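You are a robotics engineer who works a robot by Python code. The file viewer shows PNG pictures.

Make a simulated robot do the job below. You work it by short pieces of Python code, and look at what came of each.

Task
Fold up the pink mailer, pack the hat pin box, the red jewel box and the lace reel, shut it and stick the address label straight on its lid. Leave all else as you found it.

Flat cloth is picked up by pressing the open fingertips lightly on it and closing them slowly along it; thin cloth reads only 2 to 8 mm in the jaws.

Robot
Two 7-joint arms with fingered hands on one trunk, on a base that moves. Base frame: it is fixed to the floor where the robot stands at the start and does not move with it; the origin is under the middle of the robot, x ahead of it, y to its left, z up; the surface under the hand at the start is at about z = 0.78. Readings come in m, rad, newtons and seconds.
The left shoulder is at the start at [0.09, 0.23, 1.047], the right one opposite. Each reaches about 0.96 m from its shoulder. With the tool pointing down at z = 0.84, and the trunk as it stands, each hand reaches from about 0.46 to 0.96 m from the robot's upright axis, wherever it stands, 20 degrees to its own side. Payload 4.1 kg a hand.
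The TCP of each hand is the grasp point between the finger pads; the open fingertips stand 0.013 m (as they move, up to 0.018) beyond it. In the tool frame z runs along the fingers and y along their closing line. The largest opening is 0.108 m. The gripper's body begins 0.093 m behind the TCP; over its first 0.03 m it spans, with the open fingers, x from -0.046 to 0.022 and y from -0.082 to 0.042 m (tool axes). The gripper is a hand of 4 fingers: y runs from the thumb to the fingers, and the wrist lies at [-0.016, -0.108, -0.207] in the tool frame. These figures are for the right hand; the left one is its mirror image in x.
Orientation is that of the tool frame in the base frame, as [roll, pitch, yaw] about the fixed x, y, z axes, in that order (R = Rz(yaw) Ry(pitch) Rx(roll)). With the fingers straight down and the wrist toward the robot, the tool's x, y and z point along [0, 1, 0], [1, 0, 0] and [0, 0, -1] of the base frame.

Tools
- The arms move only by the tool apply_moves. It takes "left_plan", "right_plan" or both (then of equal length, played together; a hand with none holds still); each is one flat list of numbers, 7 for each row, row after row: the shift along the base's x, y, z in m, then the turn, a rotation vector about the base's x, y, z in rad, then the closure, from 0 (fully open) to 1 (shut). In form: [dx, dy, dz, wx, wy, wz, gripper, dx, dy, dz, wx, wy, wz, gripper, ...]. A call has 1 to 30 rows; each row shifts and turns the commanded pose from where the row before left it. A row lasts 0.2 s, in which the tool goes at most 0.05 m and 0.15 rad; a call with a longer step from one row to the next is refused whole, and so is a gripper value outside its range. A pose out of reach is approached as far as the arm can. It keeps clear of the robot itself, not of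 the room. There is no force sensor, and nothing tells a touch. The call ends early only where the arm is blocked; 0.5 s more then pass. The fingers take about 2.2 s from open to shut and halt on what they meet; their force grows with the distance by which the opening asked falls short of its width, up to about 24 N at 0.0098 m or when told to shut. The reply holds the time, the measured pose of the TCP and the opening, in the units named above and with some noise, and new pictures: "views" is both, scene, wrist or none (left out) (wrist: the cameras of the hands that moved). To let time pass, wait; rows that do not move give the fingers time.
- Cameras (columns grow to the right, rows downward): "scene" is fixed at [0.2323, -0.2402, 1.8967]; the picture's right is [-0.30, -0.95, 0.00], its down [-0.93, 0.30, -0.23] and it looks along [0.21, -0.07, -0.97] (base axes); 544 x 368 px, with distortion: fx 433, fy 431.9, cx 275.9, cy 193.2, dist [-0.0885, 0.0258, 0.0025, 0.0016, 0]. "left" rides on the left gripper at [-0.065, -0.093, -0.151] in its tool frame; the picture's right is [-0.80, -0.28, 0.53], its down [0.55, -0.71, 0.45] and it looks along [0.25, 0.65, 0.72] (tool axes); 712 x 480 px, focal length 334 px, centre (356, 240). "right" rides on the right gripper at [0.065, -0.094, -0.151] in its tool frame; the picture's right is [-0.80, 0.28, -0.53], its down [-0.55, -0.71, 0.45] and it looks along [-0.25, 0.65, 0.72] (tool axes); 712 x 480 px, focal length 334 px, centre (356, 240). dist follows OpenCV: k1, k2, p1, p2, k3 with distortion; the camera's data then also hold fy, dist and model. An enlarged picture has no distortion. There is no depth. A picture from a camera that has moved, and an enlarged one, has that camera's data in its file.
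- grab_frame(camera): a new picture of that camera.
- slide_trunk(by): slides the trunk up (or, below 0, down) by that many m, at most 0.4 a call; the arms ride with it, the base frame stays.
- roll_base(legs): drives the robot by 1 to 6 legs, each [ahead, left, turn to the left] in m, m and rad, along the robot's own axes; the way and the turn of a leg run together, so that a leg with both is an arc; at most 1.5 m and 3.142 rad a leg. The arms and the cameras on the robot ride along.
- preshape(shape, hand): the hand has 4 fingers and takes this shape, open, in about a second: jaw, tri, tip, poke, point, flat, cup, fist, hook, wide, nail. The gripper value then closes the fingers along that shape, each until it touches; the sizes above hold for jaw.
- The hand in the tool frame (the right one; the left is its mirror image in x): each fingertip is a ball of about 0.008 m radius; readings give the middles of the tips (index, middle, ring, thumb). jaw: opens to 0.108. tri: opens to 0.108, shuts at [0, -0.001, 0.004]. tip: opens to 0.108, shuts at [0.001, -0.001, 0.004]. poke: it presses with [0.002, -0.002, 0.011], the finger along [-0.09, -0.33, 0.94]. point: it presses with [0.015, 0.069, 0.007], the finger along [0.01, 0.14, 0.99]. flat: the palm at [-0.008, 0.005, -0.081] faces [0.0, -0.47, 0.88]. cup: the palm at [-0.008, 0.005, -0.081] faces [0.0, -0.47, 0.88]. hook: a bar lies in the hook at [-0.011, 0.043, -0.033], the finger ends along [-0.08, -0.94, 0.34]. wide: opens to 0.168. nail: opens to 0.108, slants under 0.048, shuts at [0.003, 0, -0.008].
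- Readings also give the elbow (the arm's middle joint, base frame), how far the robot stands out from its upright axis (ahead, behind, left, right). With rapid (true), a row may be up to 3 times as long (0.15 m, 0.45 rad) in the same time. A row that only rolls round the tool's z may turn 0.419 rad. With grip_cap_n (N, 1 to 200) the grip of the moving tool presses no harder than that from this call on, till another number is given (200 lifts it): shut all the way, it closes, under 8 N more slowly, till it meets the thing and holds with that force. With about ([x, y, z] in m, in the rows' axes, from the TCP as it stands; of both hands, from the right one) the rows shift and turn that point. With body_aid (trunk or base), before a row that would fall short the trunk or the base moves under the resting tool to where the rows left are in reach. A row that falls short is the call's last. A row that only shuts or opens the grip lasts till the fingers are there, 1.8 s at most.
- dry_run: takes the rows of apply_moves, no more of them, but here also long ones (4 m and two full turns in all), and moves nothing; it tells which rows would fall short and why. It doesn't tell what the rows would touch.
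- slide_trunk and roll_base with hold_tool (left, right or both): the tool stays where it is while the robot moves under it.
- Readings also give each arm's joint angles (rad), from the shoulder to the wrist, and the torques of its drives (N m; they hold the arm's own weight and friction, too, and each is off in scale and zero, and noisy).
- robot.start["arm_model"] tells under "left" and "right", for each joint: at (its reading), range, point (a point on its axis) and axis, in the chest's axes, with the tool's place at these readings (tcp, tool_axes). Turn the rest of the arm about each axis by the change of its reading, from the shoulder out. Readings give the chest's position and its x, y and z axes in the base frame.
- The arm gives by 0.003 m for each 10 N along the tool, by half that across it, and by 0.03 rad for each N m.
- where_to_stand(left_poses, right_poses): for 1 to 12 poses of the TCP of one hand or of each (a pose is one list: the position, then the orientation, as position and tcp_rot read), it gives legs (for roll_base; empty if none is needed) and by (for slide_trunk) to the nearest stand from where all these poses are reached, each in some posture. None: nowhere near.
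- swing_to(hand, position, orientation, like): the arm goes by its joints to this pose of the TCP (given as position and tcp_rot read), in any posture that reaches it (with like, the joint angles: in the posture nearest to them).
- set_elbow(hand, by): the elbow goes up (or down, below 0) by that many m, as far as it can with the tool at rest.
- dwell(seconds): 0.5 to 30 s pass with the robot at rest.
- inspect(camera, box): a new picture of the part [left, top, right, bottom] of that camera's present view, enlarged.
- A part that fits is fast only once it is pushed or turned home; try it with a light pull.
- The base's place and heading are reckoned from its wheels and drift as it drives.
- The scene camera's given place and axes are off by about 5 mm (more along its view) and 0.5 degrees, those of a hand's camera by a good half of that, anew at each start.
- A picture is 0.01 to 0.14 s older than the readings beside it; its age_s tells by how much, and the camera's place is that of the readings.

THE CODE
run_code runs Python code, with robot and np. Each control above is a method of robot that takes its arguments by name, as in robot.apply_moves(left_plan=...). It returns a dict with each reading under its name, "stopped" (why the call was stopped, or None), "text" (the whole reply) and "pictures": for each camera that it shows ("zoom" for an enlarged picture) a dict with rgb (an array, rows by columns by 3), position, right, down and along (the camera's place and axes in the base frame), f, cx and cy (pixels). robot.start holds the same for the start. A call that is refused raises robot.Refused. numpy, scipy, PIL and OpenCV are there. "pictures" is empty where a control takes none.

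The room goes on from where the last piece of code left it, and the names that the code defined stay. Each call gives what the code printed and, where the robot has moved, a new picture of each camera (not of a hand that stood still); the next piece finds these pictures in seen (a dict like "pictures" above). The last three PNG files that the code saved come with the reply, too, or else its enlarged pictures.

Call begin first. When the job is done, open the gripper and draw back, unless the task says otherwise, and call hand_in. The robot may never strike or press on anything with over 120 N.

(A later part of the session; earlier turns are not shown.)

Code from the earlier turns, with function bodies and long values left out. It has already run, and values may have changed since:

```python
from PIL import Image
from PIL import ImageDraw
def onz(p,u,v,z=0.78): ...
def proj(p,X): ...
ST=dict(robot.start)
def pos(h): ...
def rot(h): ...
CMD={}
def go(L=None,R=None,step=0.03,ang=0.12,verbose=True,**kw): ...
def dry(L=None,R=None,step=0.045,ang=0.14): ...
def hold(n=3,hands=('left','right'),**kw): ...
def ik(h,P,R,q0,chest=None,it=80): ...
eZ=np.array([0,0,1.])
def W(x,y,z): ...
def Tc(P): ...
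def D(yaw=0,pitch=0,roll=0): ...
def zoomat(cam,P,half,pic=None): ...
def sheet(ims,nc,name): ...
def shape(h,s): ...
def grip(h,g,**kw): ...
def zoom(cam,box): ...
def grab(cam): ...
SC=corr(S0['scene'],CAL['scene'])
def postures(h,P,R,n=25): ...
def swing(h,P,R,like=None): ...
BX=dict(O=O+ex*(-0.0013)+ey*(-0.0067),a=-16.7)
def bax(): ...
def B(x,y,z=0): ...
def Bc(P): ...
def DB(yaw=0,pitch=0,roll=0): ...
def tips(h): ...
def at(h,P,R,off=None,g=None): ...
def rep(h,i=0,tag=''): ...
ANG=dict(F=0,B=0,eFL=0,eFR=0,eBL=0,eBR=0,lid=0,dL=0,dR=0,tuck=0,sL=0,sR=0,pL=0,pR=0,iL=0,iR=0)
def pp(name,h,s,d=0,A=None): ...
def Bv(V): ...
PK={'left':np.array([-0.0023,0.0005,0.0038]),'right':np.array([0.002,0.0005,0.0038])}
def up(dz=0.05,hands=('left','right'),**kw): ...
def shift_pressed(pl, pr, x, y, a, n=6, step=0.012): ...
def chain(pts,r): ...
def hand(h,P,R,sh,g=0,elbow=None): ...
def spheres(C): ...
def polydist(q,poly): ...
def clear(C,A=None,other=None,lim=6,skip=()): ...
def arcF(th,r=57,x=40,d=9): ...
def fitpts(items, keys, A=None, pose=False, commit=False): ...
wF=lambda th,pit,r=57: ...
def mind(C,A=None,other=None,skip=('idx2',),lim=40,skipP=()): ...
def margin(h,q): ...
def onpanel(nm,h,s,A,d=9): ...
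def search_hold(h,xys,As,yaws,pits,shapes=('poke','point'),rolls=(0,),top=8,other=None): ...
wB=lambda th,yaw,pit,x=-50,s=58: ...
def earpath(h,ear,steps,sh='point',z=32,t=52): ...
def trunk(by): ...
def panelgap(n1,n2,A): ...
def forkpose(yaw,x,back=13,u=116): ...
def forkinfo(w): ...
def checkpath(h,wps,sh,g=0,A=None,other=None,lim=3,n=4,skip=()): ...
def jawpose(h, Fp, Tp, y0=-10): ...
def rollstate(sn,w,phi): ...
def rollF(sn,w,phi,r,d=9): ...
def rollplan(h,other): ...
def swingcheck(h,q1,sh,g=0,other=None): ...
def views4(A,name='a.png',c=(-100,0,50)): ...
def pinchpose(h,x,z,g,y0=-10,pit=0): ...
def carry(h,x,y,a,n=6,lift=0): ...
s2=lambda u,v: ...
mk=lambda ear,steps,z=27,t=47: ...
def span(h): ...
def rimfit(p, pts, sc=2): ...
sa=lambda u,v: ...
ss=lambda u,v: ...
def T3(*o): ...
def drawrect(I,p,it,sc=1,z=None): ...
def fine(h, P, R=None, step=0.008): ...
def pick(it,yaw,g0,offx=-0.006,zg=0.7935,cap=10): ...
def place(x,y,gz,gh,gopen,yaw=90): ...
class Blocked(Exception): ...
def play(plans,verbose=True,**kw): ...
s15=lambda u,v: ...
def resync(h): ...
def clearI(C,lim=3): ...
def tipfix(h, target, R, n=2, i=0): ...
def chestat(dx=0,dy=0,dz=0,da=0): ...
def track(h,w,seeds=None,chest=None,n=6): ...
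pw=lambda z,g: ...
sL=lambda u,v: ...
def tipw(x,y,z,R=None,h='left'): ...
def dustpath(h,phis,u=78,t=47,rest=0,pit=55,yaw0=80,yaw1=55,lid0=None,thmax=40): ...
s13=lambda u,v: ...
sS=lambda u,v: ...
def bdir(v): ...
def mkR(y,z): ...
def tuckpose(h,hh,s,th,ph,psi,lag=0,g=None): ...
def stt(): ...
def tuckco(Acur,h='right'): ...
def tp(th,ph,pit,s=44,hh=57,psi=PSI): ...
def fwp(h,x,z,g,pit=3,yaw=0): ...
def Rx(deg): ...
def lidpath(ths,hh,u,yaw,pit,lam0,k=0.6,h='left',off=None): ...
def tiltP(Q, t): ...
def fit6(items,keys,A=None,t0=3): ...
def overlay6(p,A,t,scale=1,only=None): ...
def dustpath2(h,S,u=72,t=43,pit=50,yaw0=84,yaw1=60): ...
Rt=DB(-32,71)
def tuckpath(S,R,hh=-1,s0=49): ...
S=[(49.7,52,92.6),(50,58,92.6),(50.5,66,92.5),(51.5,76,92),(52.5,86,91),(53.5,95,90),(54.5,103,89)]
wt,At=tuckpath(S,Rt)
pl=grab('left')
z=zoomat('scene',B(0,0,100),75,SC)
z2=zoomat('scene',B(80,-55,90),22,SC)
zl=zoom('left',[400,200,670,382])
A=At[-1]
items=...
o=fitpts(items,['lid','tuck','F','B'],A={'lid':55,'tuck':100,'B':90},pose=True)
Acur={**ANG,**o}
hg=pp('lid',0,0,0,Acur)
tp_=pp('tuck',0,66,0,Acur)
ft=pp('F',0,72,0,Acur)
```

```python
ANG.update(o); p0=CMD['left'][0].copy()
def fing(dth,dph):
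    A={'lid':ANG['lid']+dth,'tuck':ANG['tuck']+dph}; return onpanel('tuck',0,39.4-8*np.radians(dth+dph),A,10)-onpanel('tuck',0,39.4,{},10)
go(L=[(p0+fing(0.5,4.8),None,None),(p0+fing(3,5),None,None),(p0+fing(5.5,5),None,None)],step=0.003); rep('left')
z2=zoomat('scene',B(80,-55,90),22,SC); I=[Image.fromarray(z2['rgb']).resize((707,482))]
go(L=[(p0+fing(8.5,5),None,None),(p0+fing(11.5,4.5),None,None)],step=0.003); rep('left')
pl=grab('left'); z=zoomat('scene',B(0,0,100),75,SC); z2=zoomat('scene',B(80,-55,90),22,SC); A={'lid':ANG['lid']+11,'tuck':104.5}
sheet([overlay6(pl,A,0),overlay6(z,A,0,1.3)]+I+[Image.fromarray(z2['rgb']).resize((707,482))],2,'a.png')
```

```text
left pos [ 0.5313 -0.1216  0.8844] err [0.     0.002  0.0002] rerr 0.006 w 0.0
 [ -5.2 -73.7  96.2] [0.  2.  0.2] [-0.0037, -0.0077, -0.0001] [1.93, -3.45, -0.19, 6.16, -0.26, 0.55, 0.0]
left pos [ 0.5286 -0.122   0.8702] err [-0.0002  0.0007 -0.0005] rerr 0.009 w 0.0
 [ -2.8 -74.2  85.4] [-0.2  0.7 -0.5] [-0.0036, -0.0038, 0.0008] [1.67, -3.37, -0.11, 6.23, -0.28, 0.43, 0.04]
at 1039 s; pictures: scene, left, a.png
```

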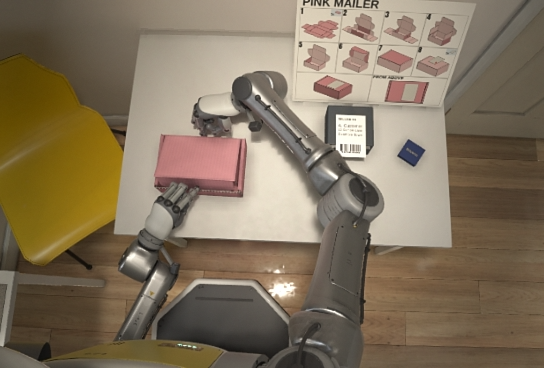

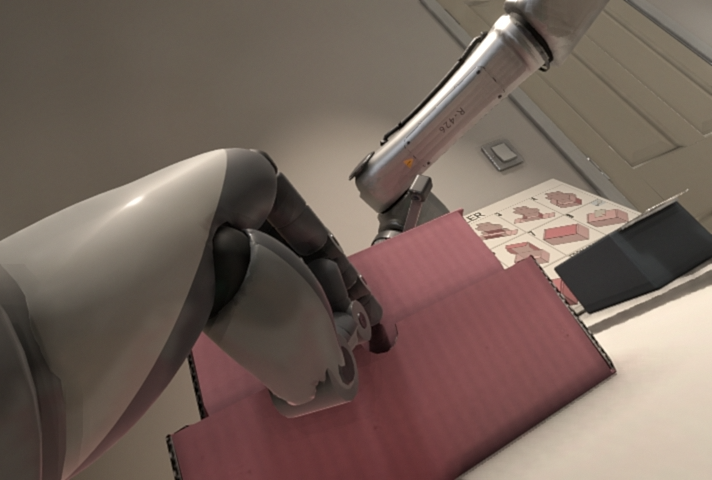

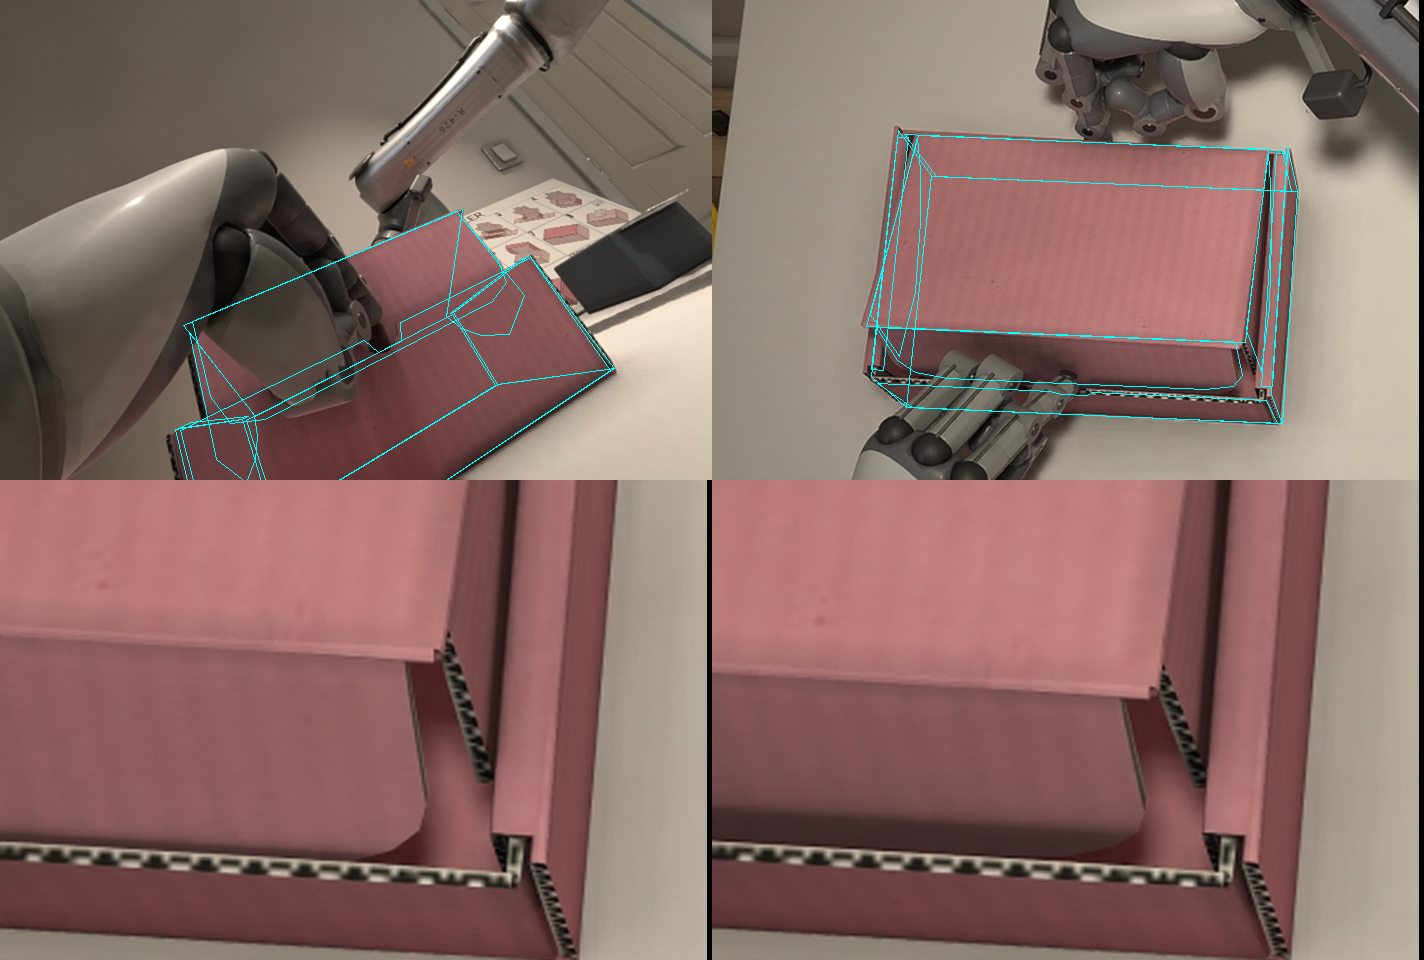

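```python
go(L=[(p0+fing(14.5,3)+bax()[0]*0.002,None,None)],step=0.003); rep('left')
go(L=[(CMD['left'][0]-bax()[1]*0.010,None,None),(CMD['left'][0]-bax()[1]*0.03+eZ*0.012,None,None)],step=0.005); rep('left')
hold(3,('left',),verbose=False)
pl=grab('left'); z=zoomat('scene',B(0,0,100),75,SC); A={'lid':ANG['lid']+14,'tuck':99}
sheet([overlay6(pl,A,0),overlay6(z,A,0,1.3)],2,'a.png')
```

```text
left pos [ 0.5266 -0.1229  0.8638] err [-0.      0.0011 -0.0001] rerr 0.009 w 0.0
 [ -2.  -77.1  76.9] [-0.   1.1 -0.1] [-0.0037, -0.0062, 0.0001] [1.76, -2.88, -0.21, 5.88, -0.26, 0.49, 0.04]
left pos [ 0.5002 -0.1139  0.8751] err [ 0.0017 -0.0004 -0.0008] rerr 0.002 w 0.0
 [   0.4 -101.    92.7] [ 1.7 -0.4 -0.8] [-0.003, -0.0006, 0.0026] [-0.05, -3.63, -0.77, 6.17, -0.32, 0.98, 0.0]
at 1043 s; pictures: scene, left, a.png
```

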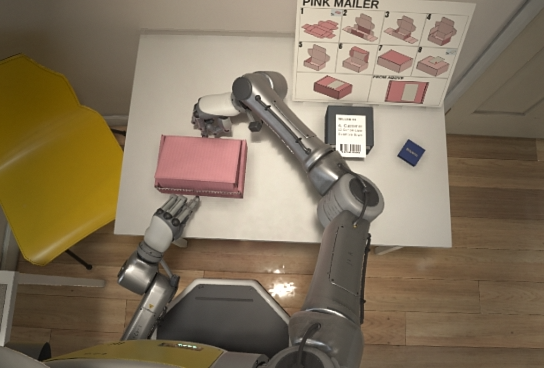

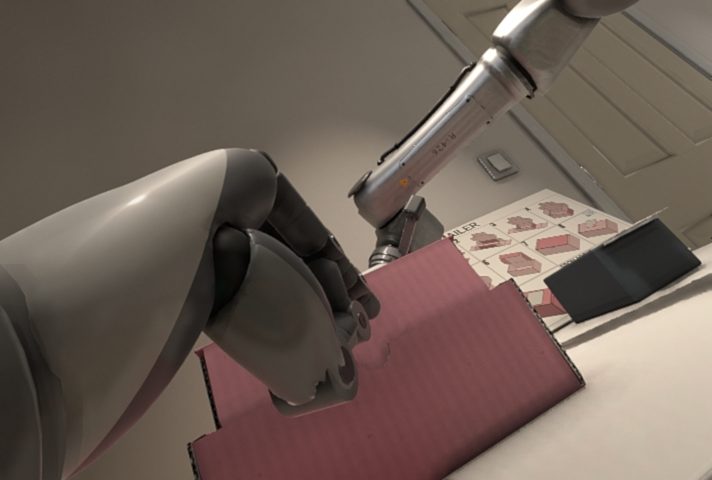

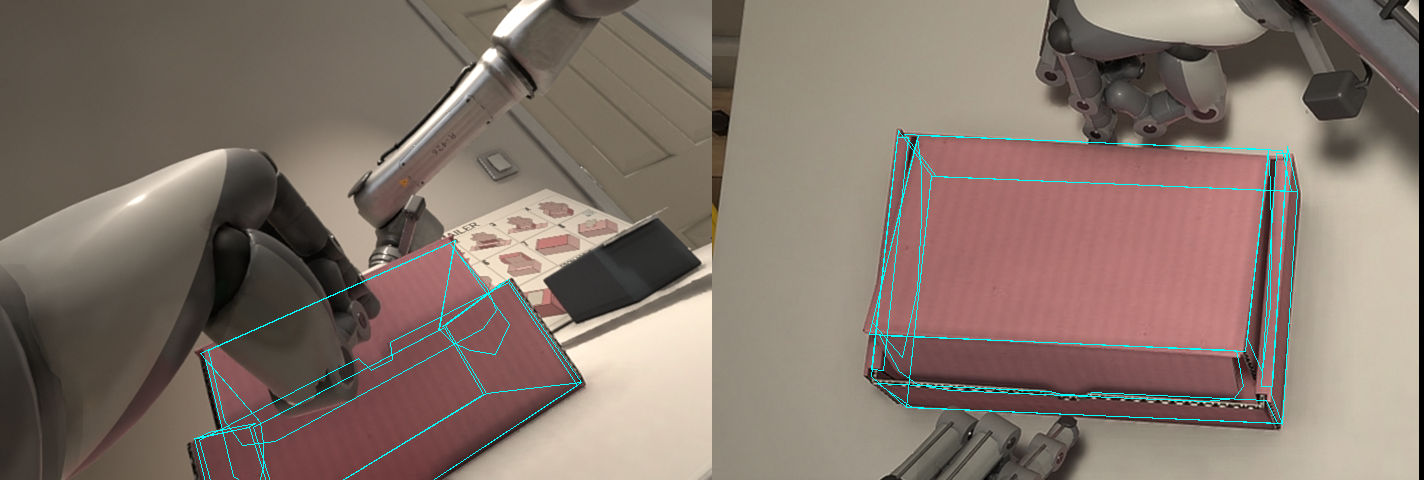

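```python
ANG.update(lid=68,tuck=99); BX['O']=BX['O']-bax()[1]*0.002
w=(CMD['left'][0]-bax()[1]*0.02-bax()[0]*0.07,None,None); print(dry(L=w)[:60]); go(L=w)
HL=hand('left',pos('left'),rot('left'),'poke')
Rp=DB(80,19)
def lp(th,u=120,hh=0): return at('right',onpanel('lid',hh,u,{'lid':th-(ANG['B']-90)}),Rp,PK['right'])
ap=[(CMD['right'][0]+bax()[1]*0.012,None,None),(CMD['right'][0]+bax()[1]*0.012+eZ*0.08,None,None),at('right',B(0,0,165),Rp,PK['right']),lp(60)]
c=checkpath('right',ap,'poke',other=HL,lim=6); wp_=[lp(t_) for t_ in (68,75,82,87,90,92)]; t=dry(R=ap+wp_); print(t[:60]); assert t.startswith('every')
go(R=ap,step=0.02); go(R=wp_[:3],step=0.005); rep('right')
for w_ in wp_[3:]: go(R=w_,step=0.003,verbose=False); rep('right')
pl=grab('left'); pr=grab('right'); z=zoomat('scene',B(0,0,70),75,SC); A={'lid':90,'tuck':88}
sheet([overlay6(pl,A,0),overlay6(z,A,0,1.3),overlay6(pr,A,0)],2,'a.png')
```

```text
every row is in reach
left fingertips at the last pose, as n
left pos [ 0.5045 -0.0418  0.8745] err [ 0.0003 -0.0008 -0.0014] rerr 0.004 w 0.0
clearance: {(0, 'idx2-B'): 3}
every row is in reach
right fingertips at the last pose, as 
right pos [ 0.564  -0.1434  0.9256] err [ 0.     -0.      0.0002] rerr 0.005 w 0.0
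right pos [ 0.5455 -0.1373  0.8833] err [-0.0015 -0.0003  0.0001] rerr 0.006 w 0.0
 [  0.5 -50.6  99.7] [-1.5 -0.3  0.1] [0.0023, 0.001, 0.0031] [16.61, 4.47, 6.79, 6.27, -0.69, 0.32, 0.37]
 [ -2.  -52.3  86.9] [ 0.8  2.4 -1.5] [0.0032, -0.0002, 0.0036] [16.68, 4.45, 6.98, 6.43, -0.75, 0.43, 0.36]
 [ -2.1 -51.3  83.7] [-0.3  0.5  1.4] [0.0017, 0.0023, 0.0043] [16.17, 4.3, 7.26, 6.53, -0.81, 0.54, 0.33]
 [ -4.5 -50.4  79.9] [0.5 0.6 0.7] [0.0016, 0.0046, 0.0039] [15.93, 4.1, 6.87, 6.47, -0.76, 0.47, 0.34]
at 1052 s; pictures: scene, right, left, a.png
```

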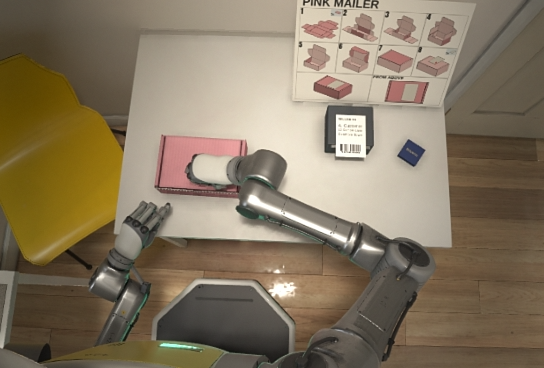

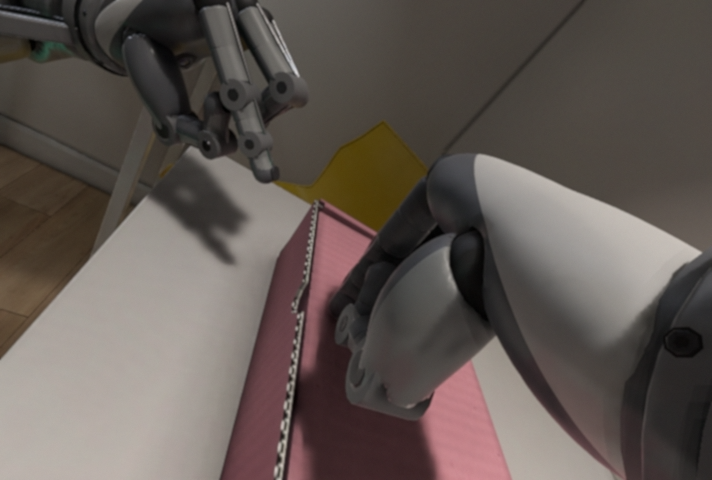

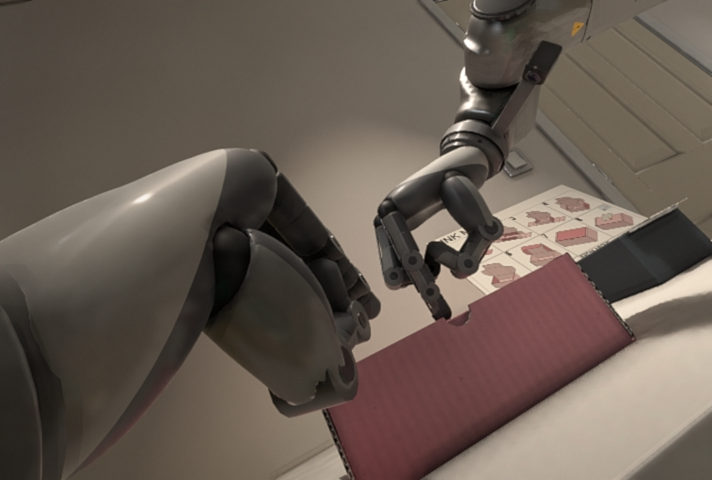

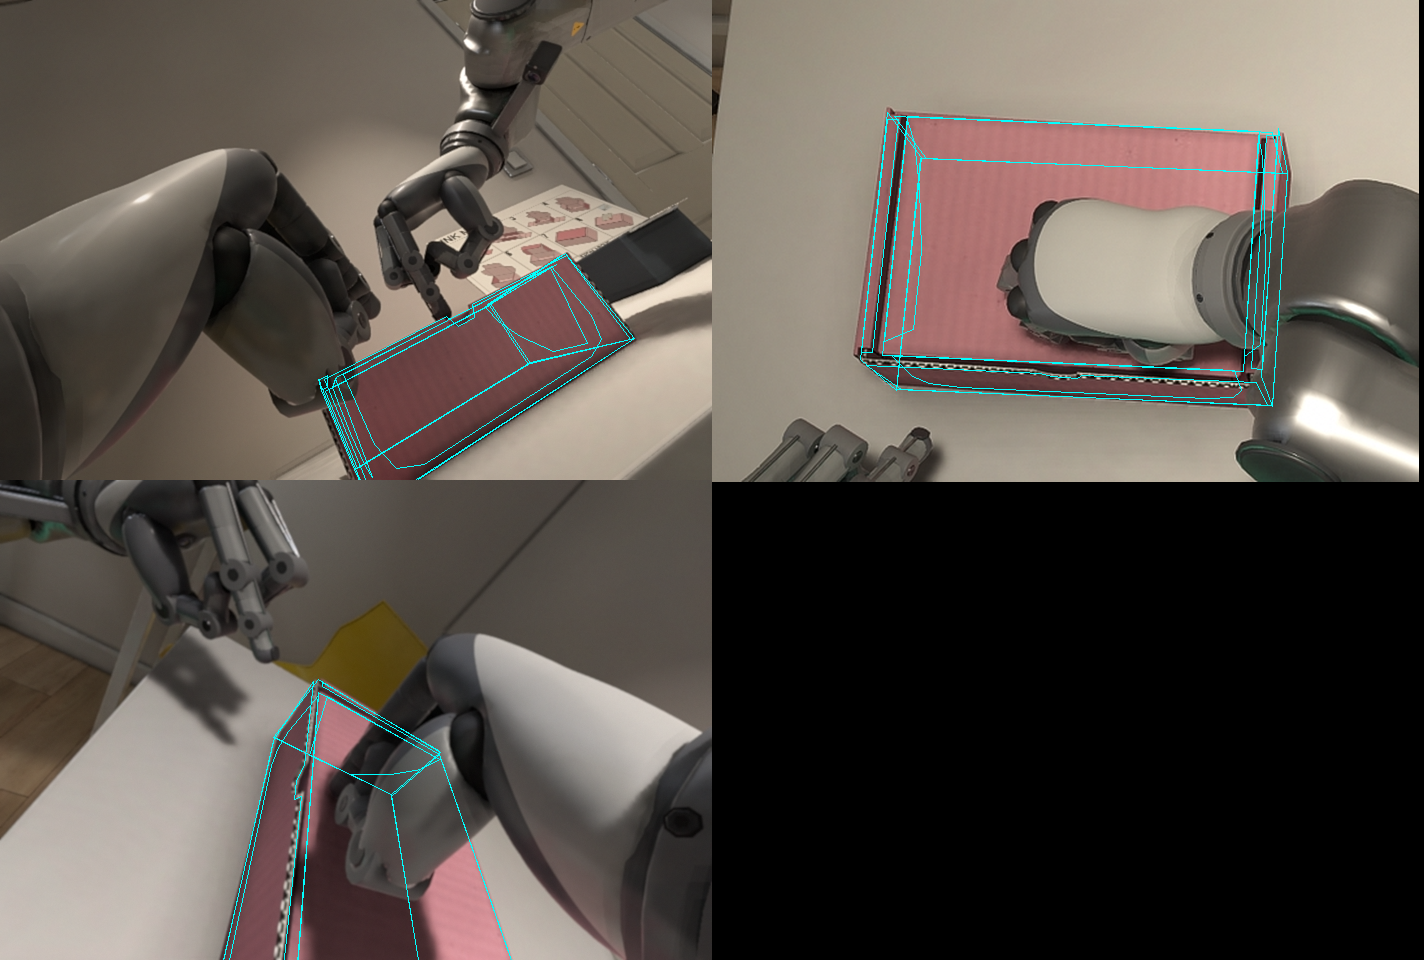

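```python
t0=np.array(ST['right_joint torques'])
for k in range(4):
    up(-0.002,('right',),step=0.003); hold(1,('right',),verbose=False); rep('right')
    if t0[0]-ST['right_joint torques'][0]>2.5: break
hold(5,('right',),verbose=False)
zl=zoom('left',[400,220,640,382]); I=[Image.fromarray(zl['rgb'])]
up(0.012,('right',),step=0.003); up(0.05,('right',),step=0.015)
w=at('right',B(210,-40,180),DB(65,25),PK['right']); print(dry(R=w)[:60]); go(R=w)
zl=zoom('left',[400,220,640,382]); I+=[Image.fromarray(zl['rgb'])]
pr=grab('right'); z=zoomat('scene',B(0,0,70),60,SC)
sheet(I+[Image.fromarray(z['rgb']).resize((707,482)),Image.fromarray(pr['rgb'])],2,'a.png')
```

```text
[  0.5 -52.2  77.1] [0.4 0.8 0.7] [0.0023, -0.0008, 0.0029] [15.09, 5.74, 6.13, 5.44, -0.72, -0.15, 0.26]
 [ -1.3 -53.4  77. ] [-0.6  1.2  3.5] [0.0027, 0.0006, 0.0043] [13.94, 5.64, 4.59, 4.41, -0.58, -0.45, 0.19]
 [ -1.5 -53.1  77.4] [-1.1  1.1  5.2] [0.0021, 0.0013, 0.0039] [13.02, 6.66, 3.75, 2.42, -0.79, -1.05, 0.04]
every row is in reach
right fingertips at the last pose, as 
right pos [ 0.4807 -0.3387  0.9642] err [-0.0005 -0.0013 -0.    ] rerr 0.003 w 0.0
at 1061 s; pictures: scene, right, a.png
```

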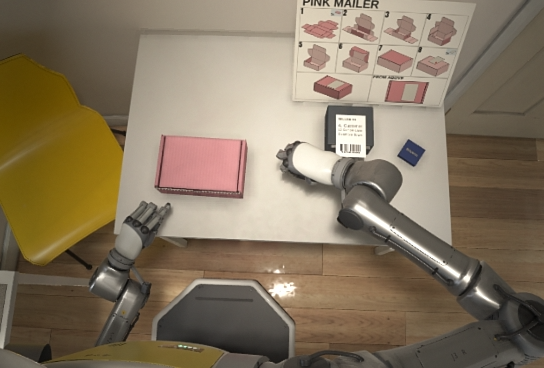

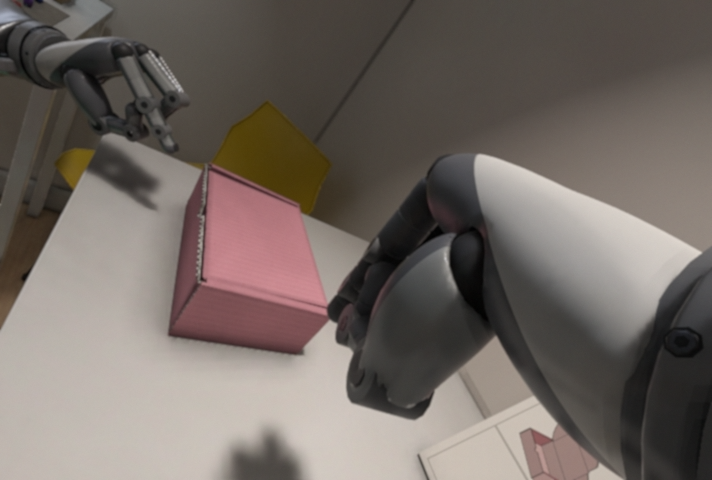

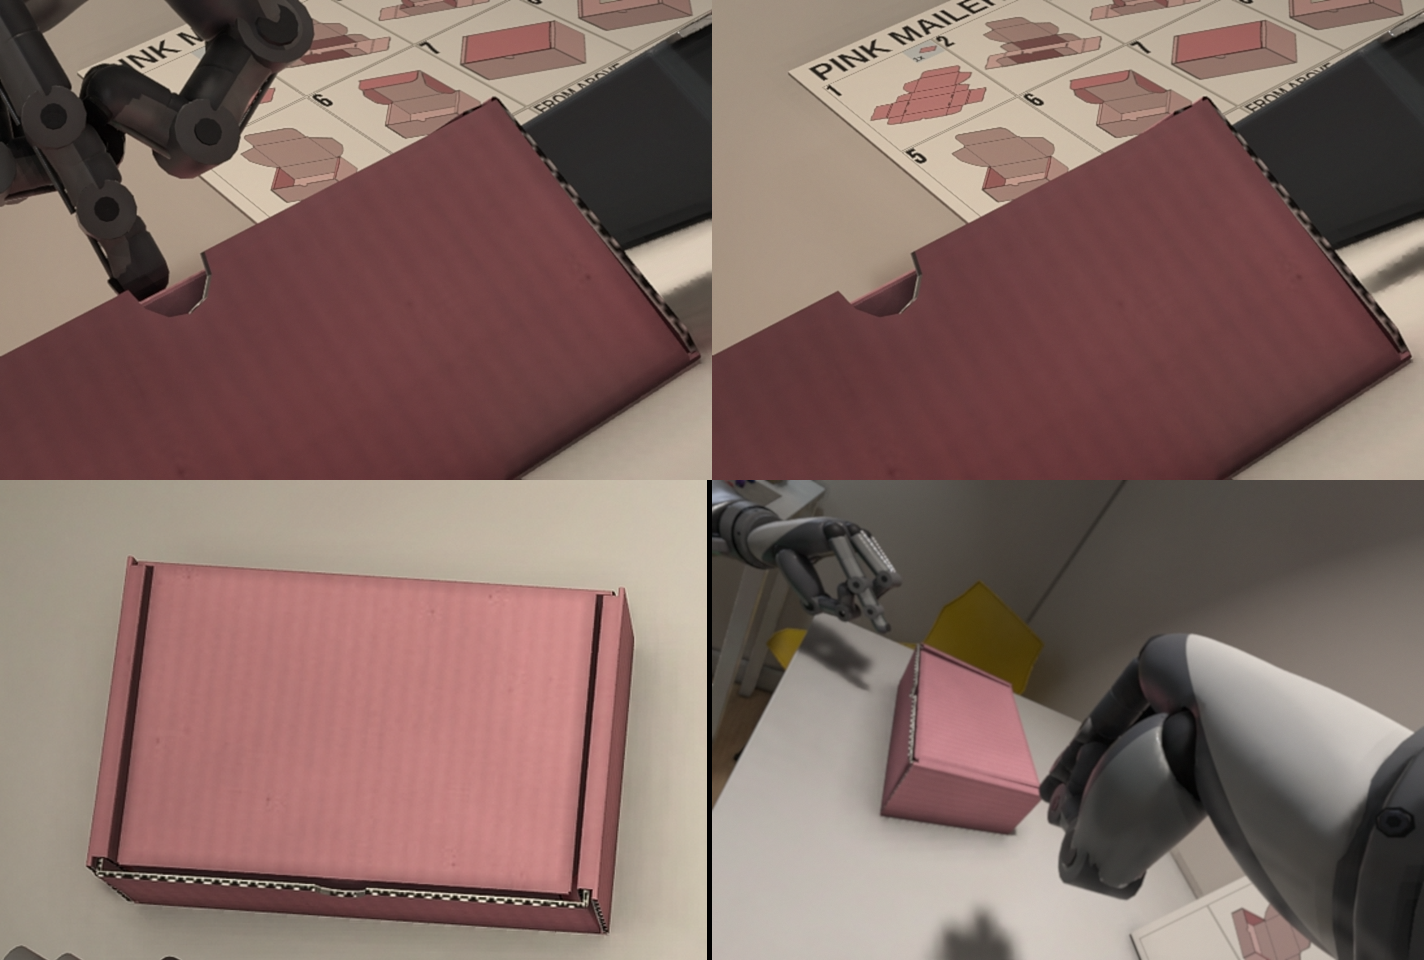

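```python
ANG.update(lid=91.8,tuck=86)
z1=zoom('scene',[378,72,436,111]); z2=zoom('scene',[305,70,363,109]); z3=zoomat('scene',W(0.319,0.70,0.856),42,SC); z4=zoom('scene',[410,45,468,84])
sheet([Image.fromarray(q['rgb']).resize((816,552),Image.LANCZOS) for q in (z1,z2,z3,z4)],2,'a.png')
```

```text
at 1061 s; pictures: a.png
```

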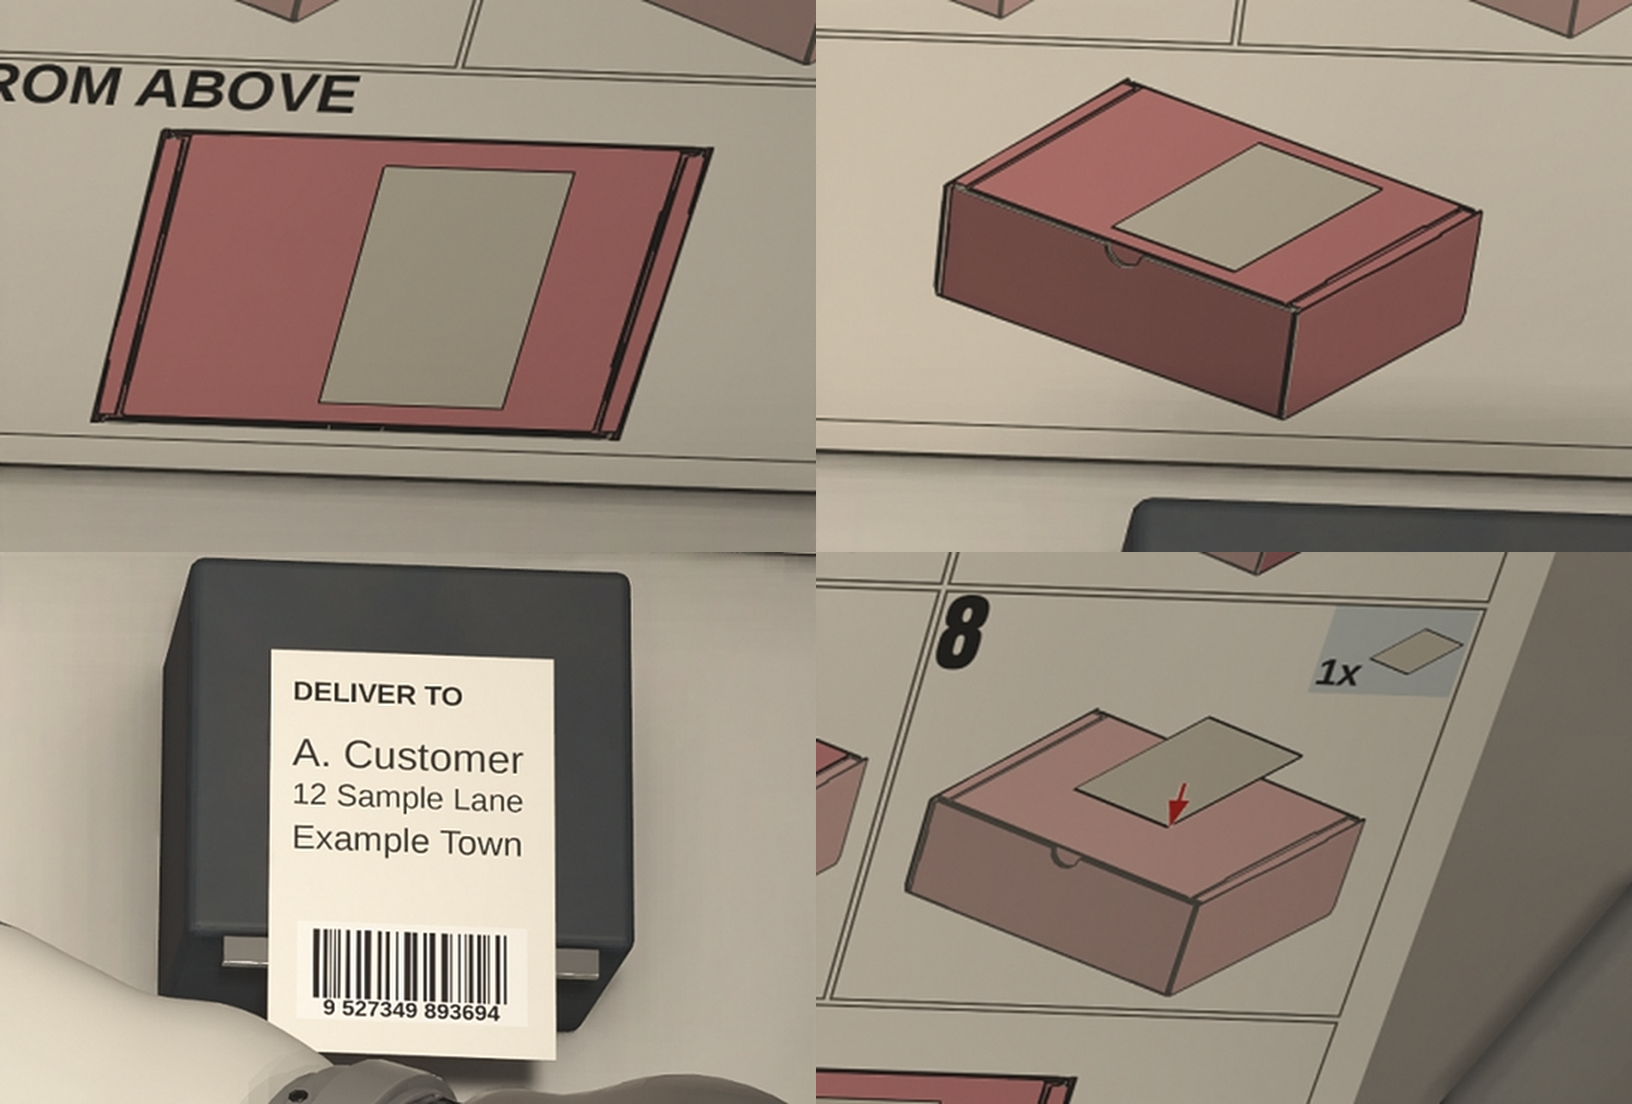

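```python
import cv2
Hm=cv2.getPerspectiveTransform(np.float32([(163,129),(713,149),(620,440),(92,421)]),np.float32([(-108.5,70.5),(108.5,70.5),(108.5,-70.5),(-108.5,-70.5)]))
lc=cv2.perspectiveTransform(np.float32([[(384,166),(575,172),(502,409),(319,402)]]),Hm)[0]; print(lc,lc.mean(0))
s15b=lambda u,v:((u+0.5)/1.5-0.5,(v-552+0.5)/1.5-0.5)
for uv in ((271,649),(554,659),(556,1059),(224,966),(598,978),(192,935),(632,947)): print(uv,Tc(onz(z3,*s15b(*uv),0.856)))
qR=np.array(ST['right_joint angles']); print(qR)
def labw(c,pit,yaw=0): R=D(yaw,pit); return (c-R.apply([0,0,0.003]),R,None)
for pit in (58,62,66,70):
    w_=labw(W(0.312,0.648,0.856),pit); print(pit,clear(hand('right',w_[0],w_[1],'jaw',0.7),None,None,25,skip=[(f+k,'label') for f in('idx','mid','ring','thumb') for k in '12']))
path=[labw(W(0.312,0.60,0.856),64),labw(W(0.312,0.648,0.856),64),labw(W(0.312,0.56,0.93),66),labw(W(0.14,0.56,0.95),70),labw(W(-0.04,0.56,0.93),73),labw(W(-0.04,0.56,0.885),73),labw(W(-0.04,0.50,0.885),73)]
for d in ((0,0,0),(0,-0.15,0),(0,-0.15,-0.1),(-0.08,-0.18,-0.1),(0.1,-0.15,-0.1)):
    print(d,track('right',path,chest=chestat(*d),n=3))
```

```text
[[-18.2323  57.1362]
 [ 57.3222  57.5709]
 [ 56.6995 -57.2016]
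 [-18.2816 -56.9994]] [19.3769  0.1265]
(271, 649) [0.2807 0.7518 0.856 ]
(554, 659) [0.3568 0.7516 0.856 ]
(556, 1059) [0.3562 0.6389 0.856 ]
(224, 966) [0.2688 0.6614 0.856 ]
(598, 978) [0.3675 0.6617 0.856 ]
(192, 935) [0.2603 0.6698 0.856 ]
(632, 947) [0.3766 0.6706 0.856 ]
[ 0.304  1.271 -0.682  2.279  1.47  -0.422 -0.408]
58 {'thumb2-printer': 19, 'mid2-printer': 10, 'ring2-printer': 13, 'idx2-printer': 10, 'idx1-printer': 19}
62 {'wrist-table': 21, 'thumb2-printer': 17, 'mid2-printer': 11, 'ring2-printer': 14, 'idx2-printer': 11, 'idx1-printer': 20}
66 {'wrist-table': 5, 'thumb2-printer': 16, 'mid2-printer': 12, 'ring2-printer': 15, 'idx2-printer': 12, 'idx1-printer': 21}
70 {'flange-table': 15, 'cam-table': 19, 'wrist-table': -11, 'thumb2-printer': 14, 'mid2-printer': 13, 'ring2-printer': 16, 'idx2-printer': 13, 'idx1-printer': 22}
(0, 0, 0) ((np.True_, 0.32314561165518807), 0.32, np.float64(1.1), 0.0, array([ 0.09,  1.03, -1.06,  1.53, -1.62, -1.16,  2.65]), array([ 0.05,  0.33, -1.22,  1.55, -1.86, -1.36,  2.01]))
(0, -0.15, 0) ((np.True_, 0.1407130790319977), 0.14, np.float64(0.96), 0.0, array([ 0.39,  0.89, -1.09,  1.19, -1.57, -0.99,  2.78]), array([ 0.32,  0.29, -1.14,  1.31, -1.68, -1.26,  2.13]))
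(0, -0.15, -0.1) ((np.True_, 0.39724681107886894), 0.4, np.float64(0.72), 0.0, array([ 0.25,  0.96, -0.76,  1.5 , -1.52, -0.76,  2.54]), array([ 0.28,  0.31, -1.02,  1.62, -1.6 , -1.12,  1.84]))
(-0.08, -0.18, -0.1) ((np.True_, 0.058523550128875446), 0.06, np.float64(0.79), 0.0, array([ 0.4 ,  1.1 , -0.95,  1.3 , -1.56, -0.81,  2.86]), array([ 0.27,  0.47, -0.94,  1.66, -1.57, -1.05,  1.95]))
(0.1, -0.15, -0.1) ((np.True_, 0.4761946370898835), 0.48, np.float64(0.72), 0.0, array([ 0.26,  0.77, -0.77,  1.57, -1.43, -0.79,  2.23]), array([ 0.39,  0.1 , -1.12,  1.42, -1.58, -1.23,  1.8 ]))
at 1061 s; pictures: none, as the robot has not moved
```

```python
wl=[(CMD['left'][0]-bax()[0]*0.06+eZ*0.04,DB(-38,58),None),(W(-0.33,0.56,0.96),D(-55,35),None)]
checkpath('left',wl,'poke',lim=15); t=dry(L=wl); print(t[:80]); assert t.startswith('every'); go(L=wl); print(ST['left_joint angles'])
w=(W(0.25,0.53,1.02),D(30,25),None); checkpath('right',[w],'poke',lim=30); t=dry(R=w); print(t[:80]); assert t.startswith('every'); go(R=w)
shape('right','jaw'); grip('right',0.7); print(ST['right_joint angles'])
LX=0.3187-0.004
wr=[(W(0.30,0.55,0.97),D(5,30),None),(W(LX,0.56,0.93),D(0,48),None),labw(W(LX,0.585,0.875),60),labw(W(LX,0.605,0.858),60)]
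c=checkpath('right',wr,'jaw',0.7,lim=30); t=dry(R=wr); print(t[:200]); print(track('right',wr,seeds=[np.array(ST['right_joint angles'])]))
```

```text
clearance: {}
every row is in reach
left fingertips at the last pose, as now bent (base frame)
left pos [0.6401 0.1181 0.9588] err [ 0.001  -0.0005 -0.0012] rerr 0.003 w 0.0
[-0.009, 1.274, -0.614, 1.951, -0.309, 0.365, 1.192]
clearance: {}
every row is in reach
right fingertips at the last pose, as now bent (base frame
right pos [ 0.4128 -0.4158  1.02  ] err [0.0003 0.0004 0.    ] rerr 0.004 w 0.0
[-0.318, 1.208, -0.18, 2.508, 0.473, -0.56, 0.585]
clearance: {(3, 'idx2-label'): 19, (3, 'ring2-label'): 23, (3, 'mid2-label'): 19, (3, 'idx1-label'): 29}
every row is in reach
right fingertips at the last pose, as now bent (base frame): [[0.476, -0.498, 0.877], [0.471, -0.516, 0.877], [0.462, -0.531, 0.881], [0.449, -0.5, 0.836]]
((np.True_, np.float64(0.15874106428853324)), 0.17, np.float64(0.16), 0.0, array([-0.35,  1.  , -0.32,  2.34, -0.25, -0.68,  1.12]), array([-0.29,  0.04,  0.15,  1.67, -0.59,  0.36,  0.68]))
at 1068 s; pictures: scene, right, left
```

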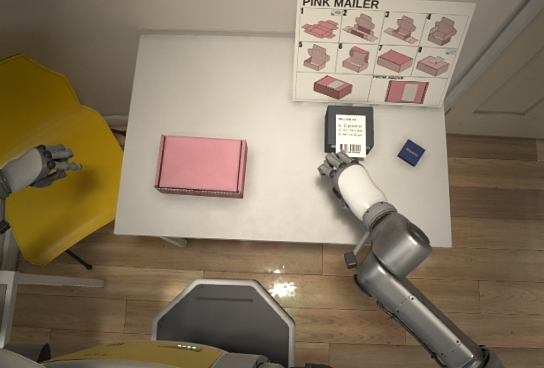

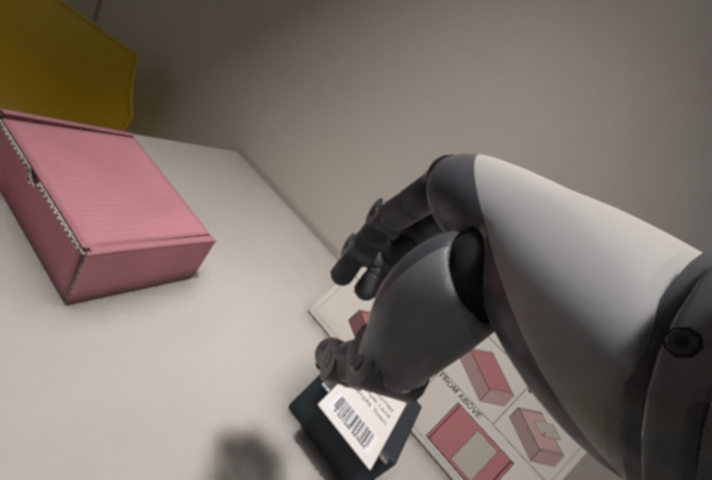

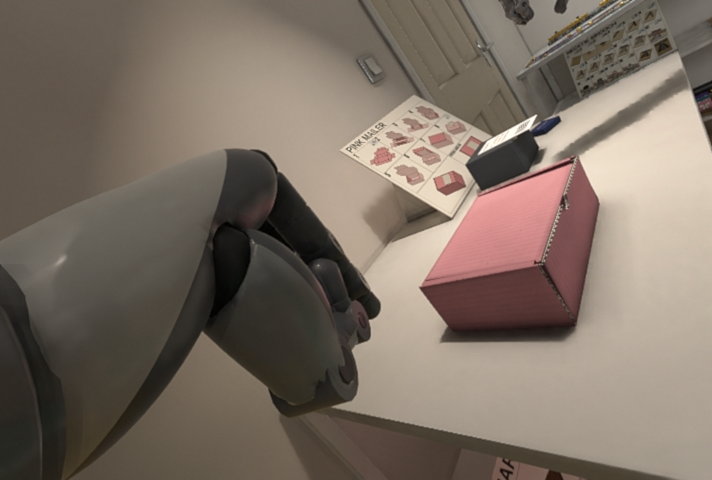

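```python
w=[(W(0.30,0.55,0.99),D(5,35),None),(W(LX,0.57,0.97),D(0,60),None)]; t=dry(R=w); print(t[:80]); assert t.startswith('every'); go(R=w,ang=0.08)
qR=np.array(ST['right_joint angles']); print(qR)
path=[labw(W(LX,0.585,0.90),60),labw(W(LX,0.605,0.858),60),labw(W(LX,0.652,0.858),60),labw(W(LX,0.60,0.90),62),labw(W(0.28,0.56,0.96),66),labw(W(0.12,0.56,0.96),70),labw(W(-0.045,0.56,0.95),73),labw(W(-0.045,0.565,0.885),73),labw(W(-0.045,0.51,0.885),73)]
print(dry(R=path)[:400])
q=qR
for w_ in path:
    q,e,pts=ik('right',w_[0],w_[1],q,it=40); print(np.round(q,2),round(float(e),3),Tc(pts[3]))
for q,m,el in postures('right',path[2][0],path[2][1],n=12): print(np.round(q,2),round(m,2),el,track('right',path[2:],seeds=[q])[1:])
```

```text
every row is in reach
right fingertips at the last pose, as now bent (base frame
right pos [ 0.4289 -0.4905  0.9686] err [ 0.0009  0.0002 -0.0014] rerr 0.005 w 0.0336
[-0.415  0.232 -0.002  2.119 -0.216 -0.016  0.452]
every row is in reach
right fingertips at the last pose, as now bent (base frame): [[0.506, -0.126, 0.908], [0.499, -0.144, 0.908], [0.49, -0.158, 0.91], [0.488, -0.131, 0.861]]
[-0.38  0.17  0.01  1.9  -0.2   0.16  0.39] 0.0 [0.2445 0.0239 0.9277]
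[-0.31  0.15  0.01  1.75 -0.13  0.25  0.29] 0.0 [0.2399 0.0483 0.9204]
[-0.2   0.16  0.01  1.67 -0.07  0.21  0.24] 0.0 [0.2459 0.0922 0.9135]
[-0.34  0.17  0.    1.88 -0.07  0.18  0.26] 0.0 [0.2468 0.0375 0.9242]
[-0.45  0.1  -0.03  2.08 -0.18  0.15  0.3 ] 0.0 [ 0.2155 -0.0027  0.9331]
[-0.52 -0.18 -0.33  2.1  -0.07  0.22 -0.21] 0.0 [ 0.0958 -0.0092  0.9451]
[-0.45 -0.17 -0.7   2.01  0.72  0.44 -1.21] 0.0 [0.0923 0.0092 0.939 ]
[-0.2   0.09 -0.87  1.85  1.08  0.83 -1.34] 0.0 [0.1965 0.0823 0.9099]
[-0.23  0.2  -1.02  1.92  1.11  0.97 -1.4 ] 0.0 [0.2317 0.0659 0.9154]
[ 0.02  0.96 -0.75  1.9   1.8   0.87 -1.  ] 0.61 [0.4869 0.1725 1.0554] (0.19, np.float64(0.74), 0.0, array([-0.06,  0.88, -0.6 ,  1.9 ,  1.75,  0.74, -1.03]), array([-0.18,  0.24, -1.07,  1.93,  1.17,  1.04, -1.44]))
[-0.18  0.1   0.09  1.61 -0.39  0.28  0.51] 0.5 [0.2258 0.0997 0.9099] (0.11, np.float64(0.18), 0.0, array([-0.19,  0.13,  0.05,  1.64, -0.24,  0.25,  0.39]), array([-0.34,  0.1 , -0.92,  1.9 ,  0.95,  0.84, -1.29]))
[ 0.16  1.01 -1.    1.49 -1.55 -1.    2.64] 0.36 [0.4935 0.2097 1.072 ] (0.36, np.float64(0.99), 0.0, array([ 0.15,  1.01, -0.99,  1.49, -1.56, -0.99,  2.64]), array([ 0.07,  0.33, -1.22,  1.54, -1.84, -1.35,  2.01]))
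[-0.22  0.21 -0.04  1.75  0.3   0.16 -0.09] 0.61 [0.2642 0.0863 0.9177] (0.16, np.float64(0.09), 0.0, array([-0.22,  0.22, -0.04,  1.76,  0.34,  0.15, -0.13]), array([-0.31,  0.13, -0.94,  1.9 ,  0.99,  0.87, -1.32]))
at 1072 s; pictures: scene, right
```

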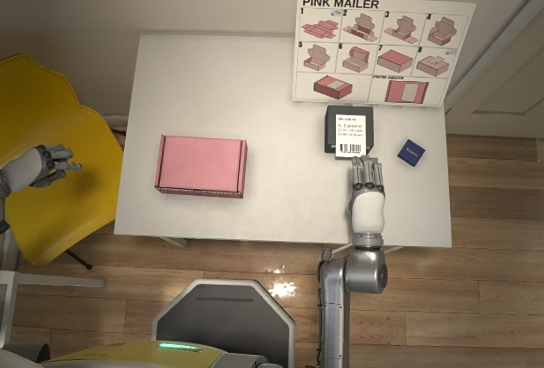

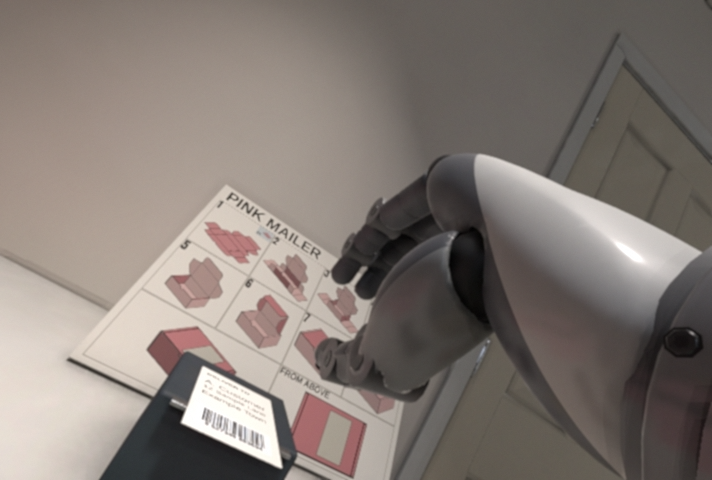

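```python
for seed in ([0.16,1.01,-1.,1.49,-1.55,-1.,2.64],[0.02,0.96,-0.75,1.9,1.8,0.87,-1.]):
    q,e,pts=ik('right',path[2][0],path[2][1],seed); print(np.round(q,2),Tc(pts[3:]).round(3).tolist())
    q,e,pts=ik('right',path[7][0],path[7][1],track('right',path[2:],seeds=[np.array(seed)])[-1]); print(np.round(q,2),Tc(pts[3:]).round(3).tolist())
    q1,e,_=ik('right',*CMD['right'],seed); print(np.round(q1,2),e); swingcheck('right',q1,'jaw',0.7)
```

```text
[ 0.15  1.01 -0.99  1.49 -1.56 -0.99  2.64] [[0.493, 0.209, 1.071], [0.478, 0.278, 0.987], [0.331, 0.416, 0.869], [0.331, 0.471, 0.876]]
[ 0.16  0.31 -1.18  1.47 -1.78 -1.31  2.04] [[0.272, 0.218, 0.923], [0.194, 0.264, 0.861], [-0.029, 0.333, 0.843], [-0.029, 0.384, 0.862]]
[-0.19  1.17 -0.67  1.95 -1.48 -0.91  2.41] 7.083199091974252e-16
swing clearance {}
[-0.09  0.85 -0.56  1.9   1.74  0.7  -1.04] [[0.462, 0.138, 1.024], [0.422, 0.229, 0.976], [0.331, 0.416, 0.869], [0.331, 0.471, 0.876]]
[-0.09  0.2  -0.99  1.87  1.25  0.99 -1.43] [[0.237, 0.125, 0.909], [0.148, 0.186, 0.886], [-0.029, 0.333, 0.843], [-0.029, 0.384, 0.862]]
[-0.18  1.23 -0.6   2.34  2.    0.98 -1.17] 1.8283753263039464e-16
swing clearance {}
at 1072 s; pictures: none, as the robot has not moved
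```

```python
q1,e,_=ik('right',*CMD['right'],[-0.15,0.9,-0.5,2.2,1.8,0.7,-1.05]); print(np.round(q1,2)); c=swingcheck('right',q1,'jaw',0.7); assert not c
swing('right',CMD['right'][0].copy(),CMD['right'][1],like=q1)
wr=[labw(W(LX,0.595,0.90),60),labw(W(LX,0.612,0.862),60)]
c=checkpath('right',wr,'jaw',0.7,lim=15); t=dry(R=wr+path[2:]); print(t[:200]); assert t.startswith('every')
go(R=wr[0],step=0.02); eR_=fine('right',wr[1][0],step=0.01); print(eR_*1000,ST['right_joint angles'],Tc(tips('right')).tolist())
pr=grab('right'); pl=grab('left'); zr=zoomat('right',W(0.31,0.65,0.856),150,pr); zl=zoomat('left',W(0.31,0.64,0.85),62,pl); zs=zoomat('scene',W(0.319,0.68,0.856),48,SC)
LAB=np.array([W(0.2807,0.7518,0.856),W(0.3568,0.7516,0.856),W(0.3562,0.6389,0.856),W(0.2802,0.639,0.856)])
def drawpoly(p,V,scale=1,col=(0,255,255),I=None):
    if I is None: I=Image.fromarray(p['rgb']); I=I.resize((int(I.width*scale),int(I.height*scale)),Image.LANCZOS)
    uv=(proj(p,V)+0.5)*scale-0.5; ImageDraw.Draw(I).line([tuple(q) for q in uv]+[tuple(uv[0])],fill=col,width=1); return I
sheet([drawpoly(zr,LAB),drawpoly(zl,LAB),drawpoly(zs,LAB,1.3)],2,'a.png')
```

```text
[-0.22  1.2  -0.55  2.34  2.    0.93 -1.19]
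swing clearance {}
None [0.3143 0.5698 0.9689] [ 0.      0.0005 -0.0011] [-0.225, 1.196, -0.541, 2.353, 2.002, 0.932, -1.199]
clearance: {}
every row is in reach
right fingertips at the last pose, as now bent (base frame): [[0.505, -0.126, 0.908], [0.499, -0.144, 0.908], [0.49, -0.159, 0.91], [0.487, -0.131, 0.861]]
right pos [ 0.4486 -0.4977  0.9011] err [-0.0004  0.0006 -0.0004] rerr 0.002 w 0.0335
[-1.0168  1.499   0.3   ] [-0.122, 0.958, -0.663, 2.004, 1.74, 0.841, -1.026] [[0.3044859229765728, 0.6228807881238057, 0.8825548559285817], [0.32368621772730133, 0.6227318188022056, 0.8826354141458428], [0.3401908838467545, 0.6207748605569801, 0.8847955786562026], [0.31537487721887464, 0.5980441631952063, 0.8399642144956901]]
at 1079 s; pictures: scene, right, a.png
```

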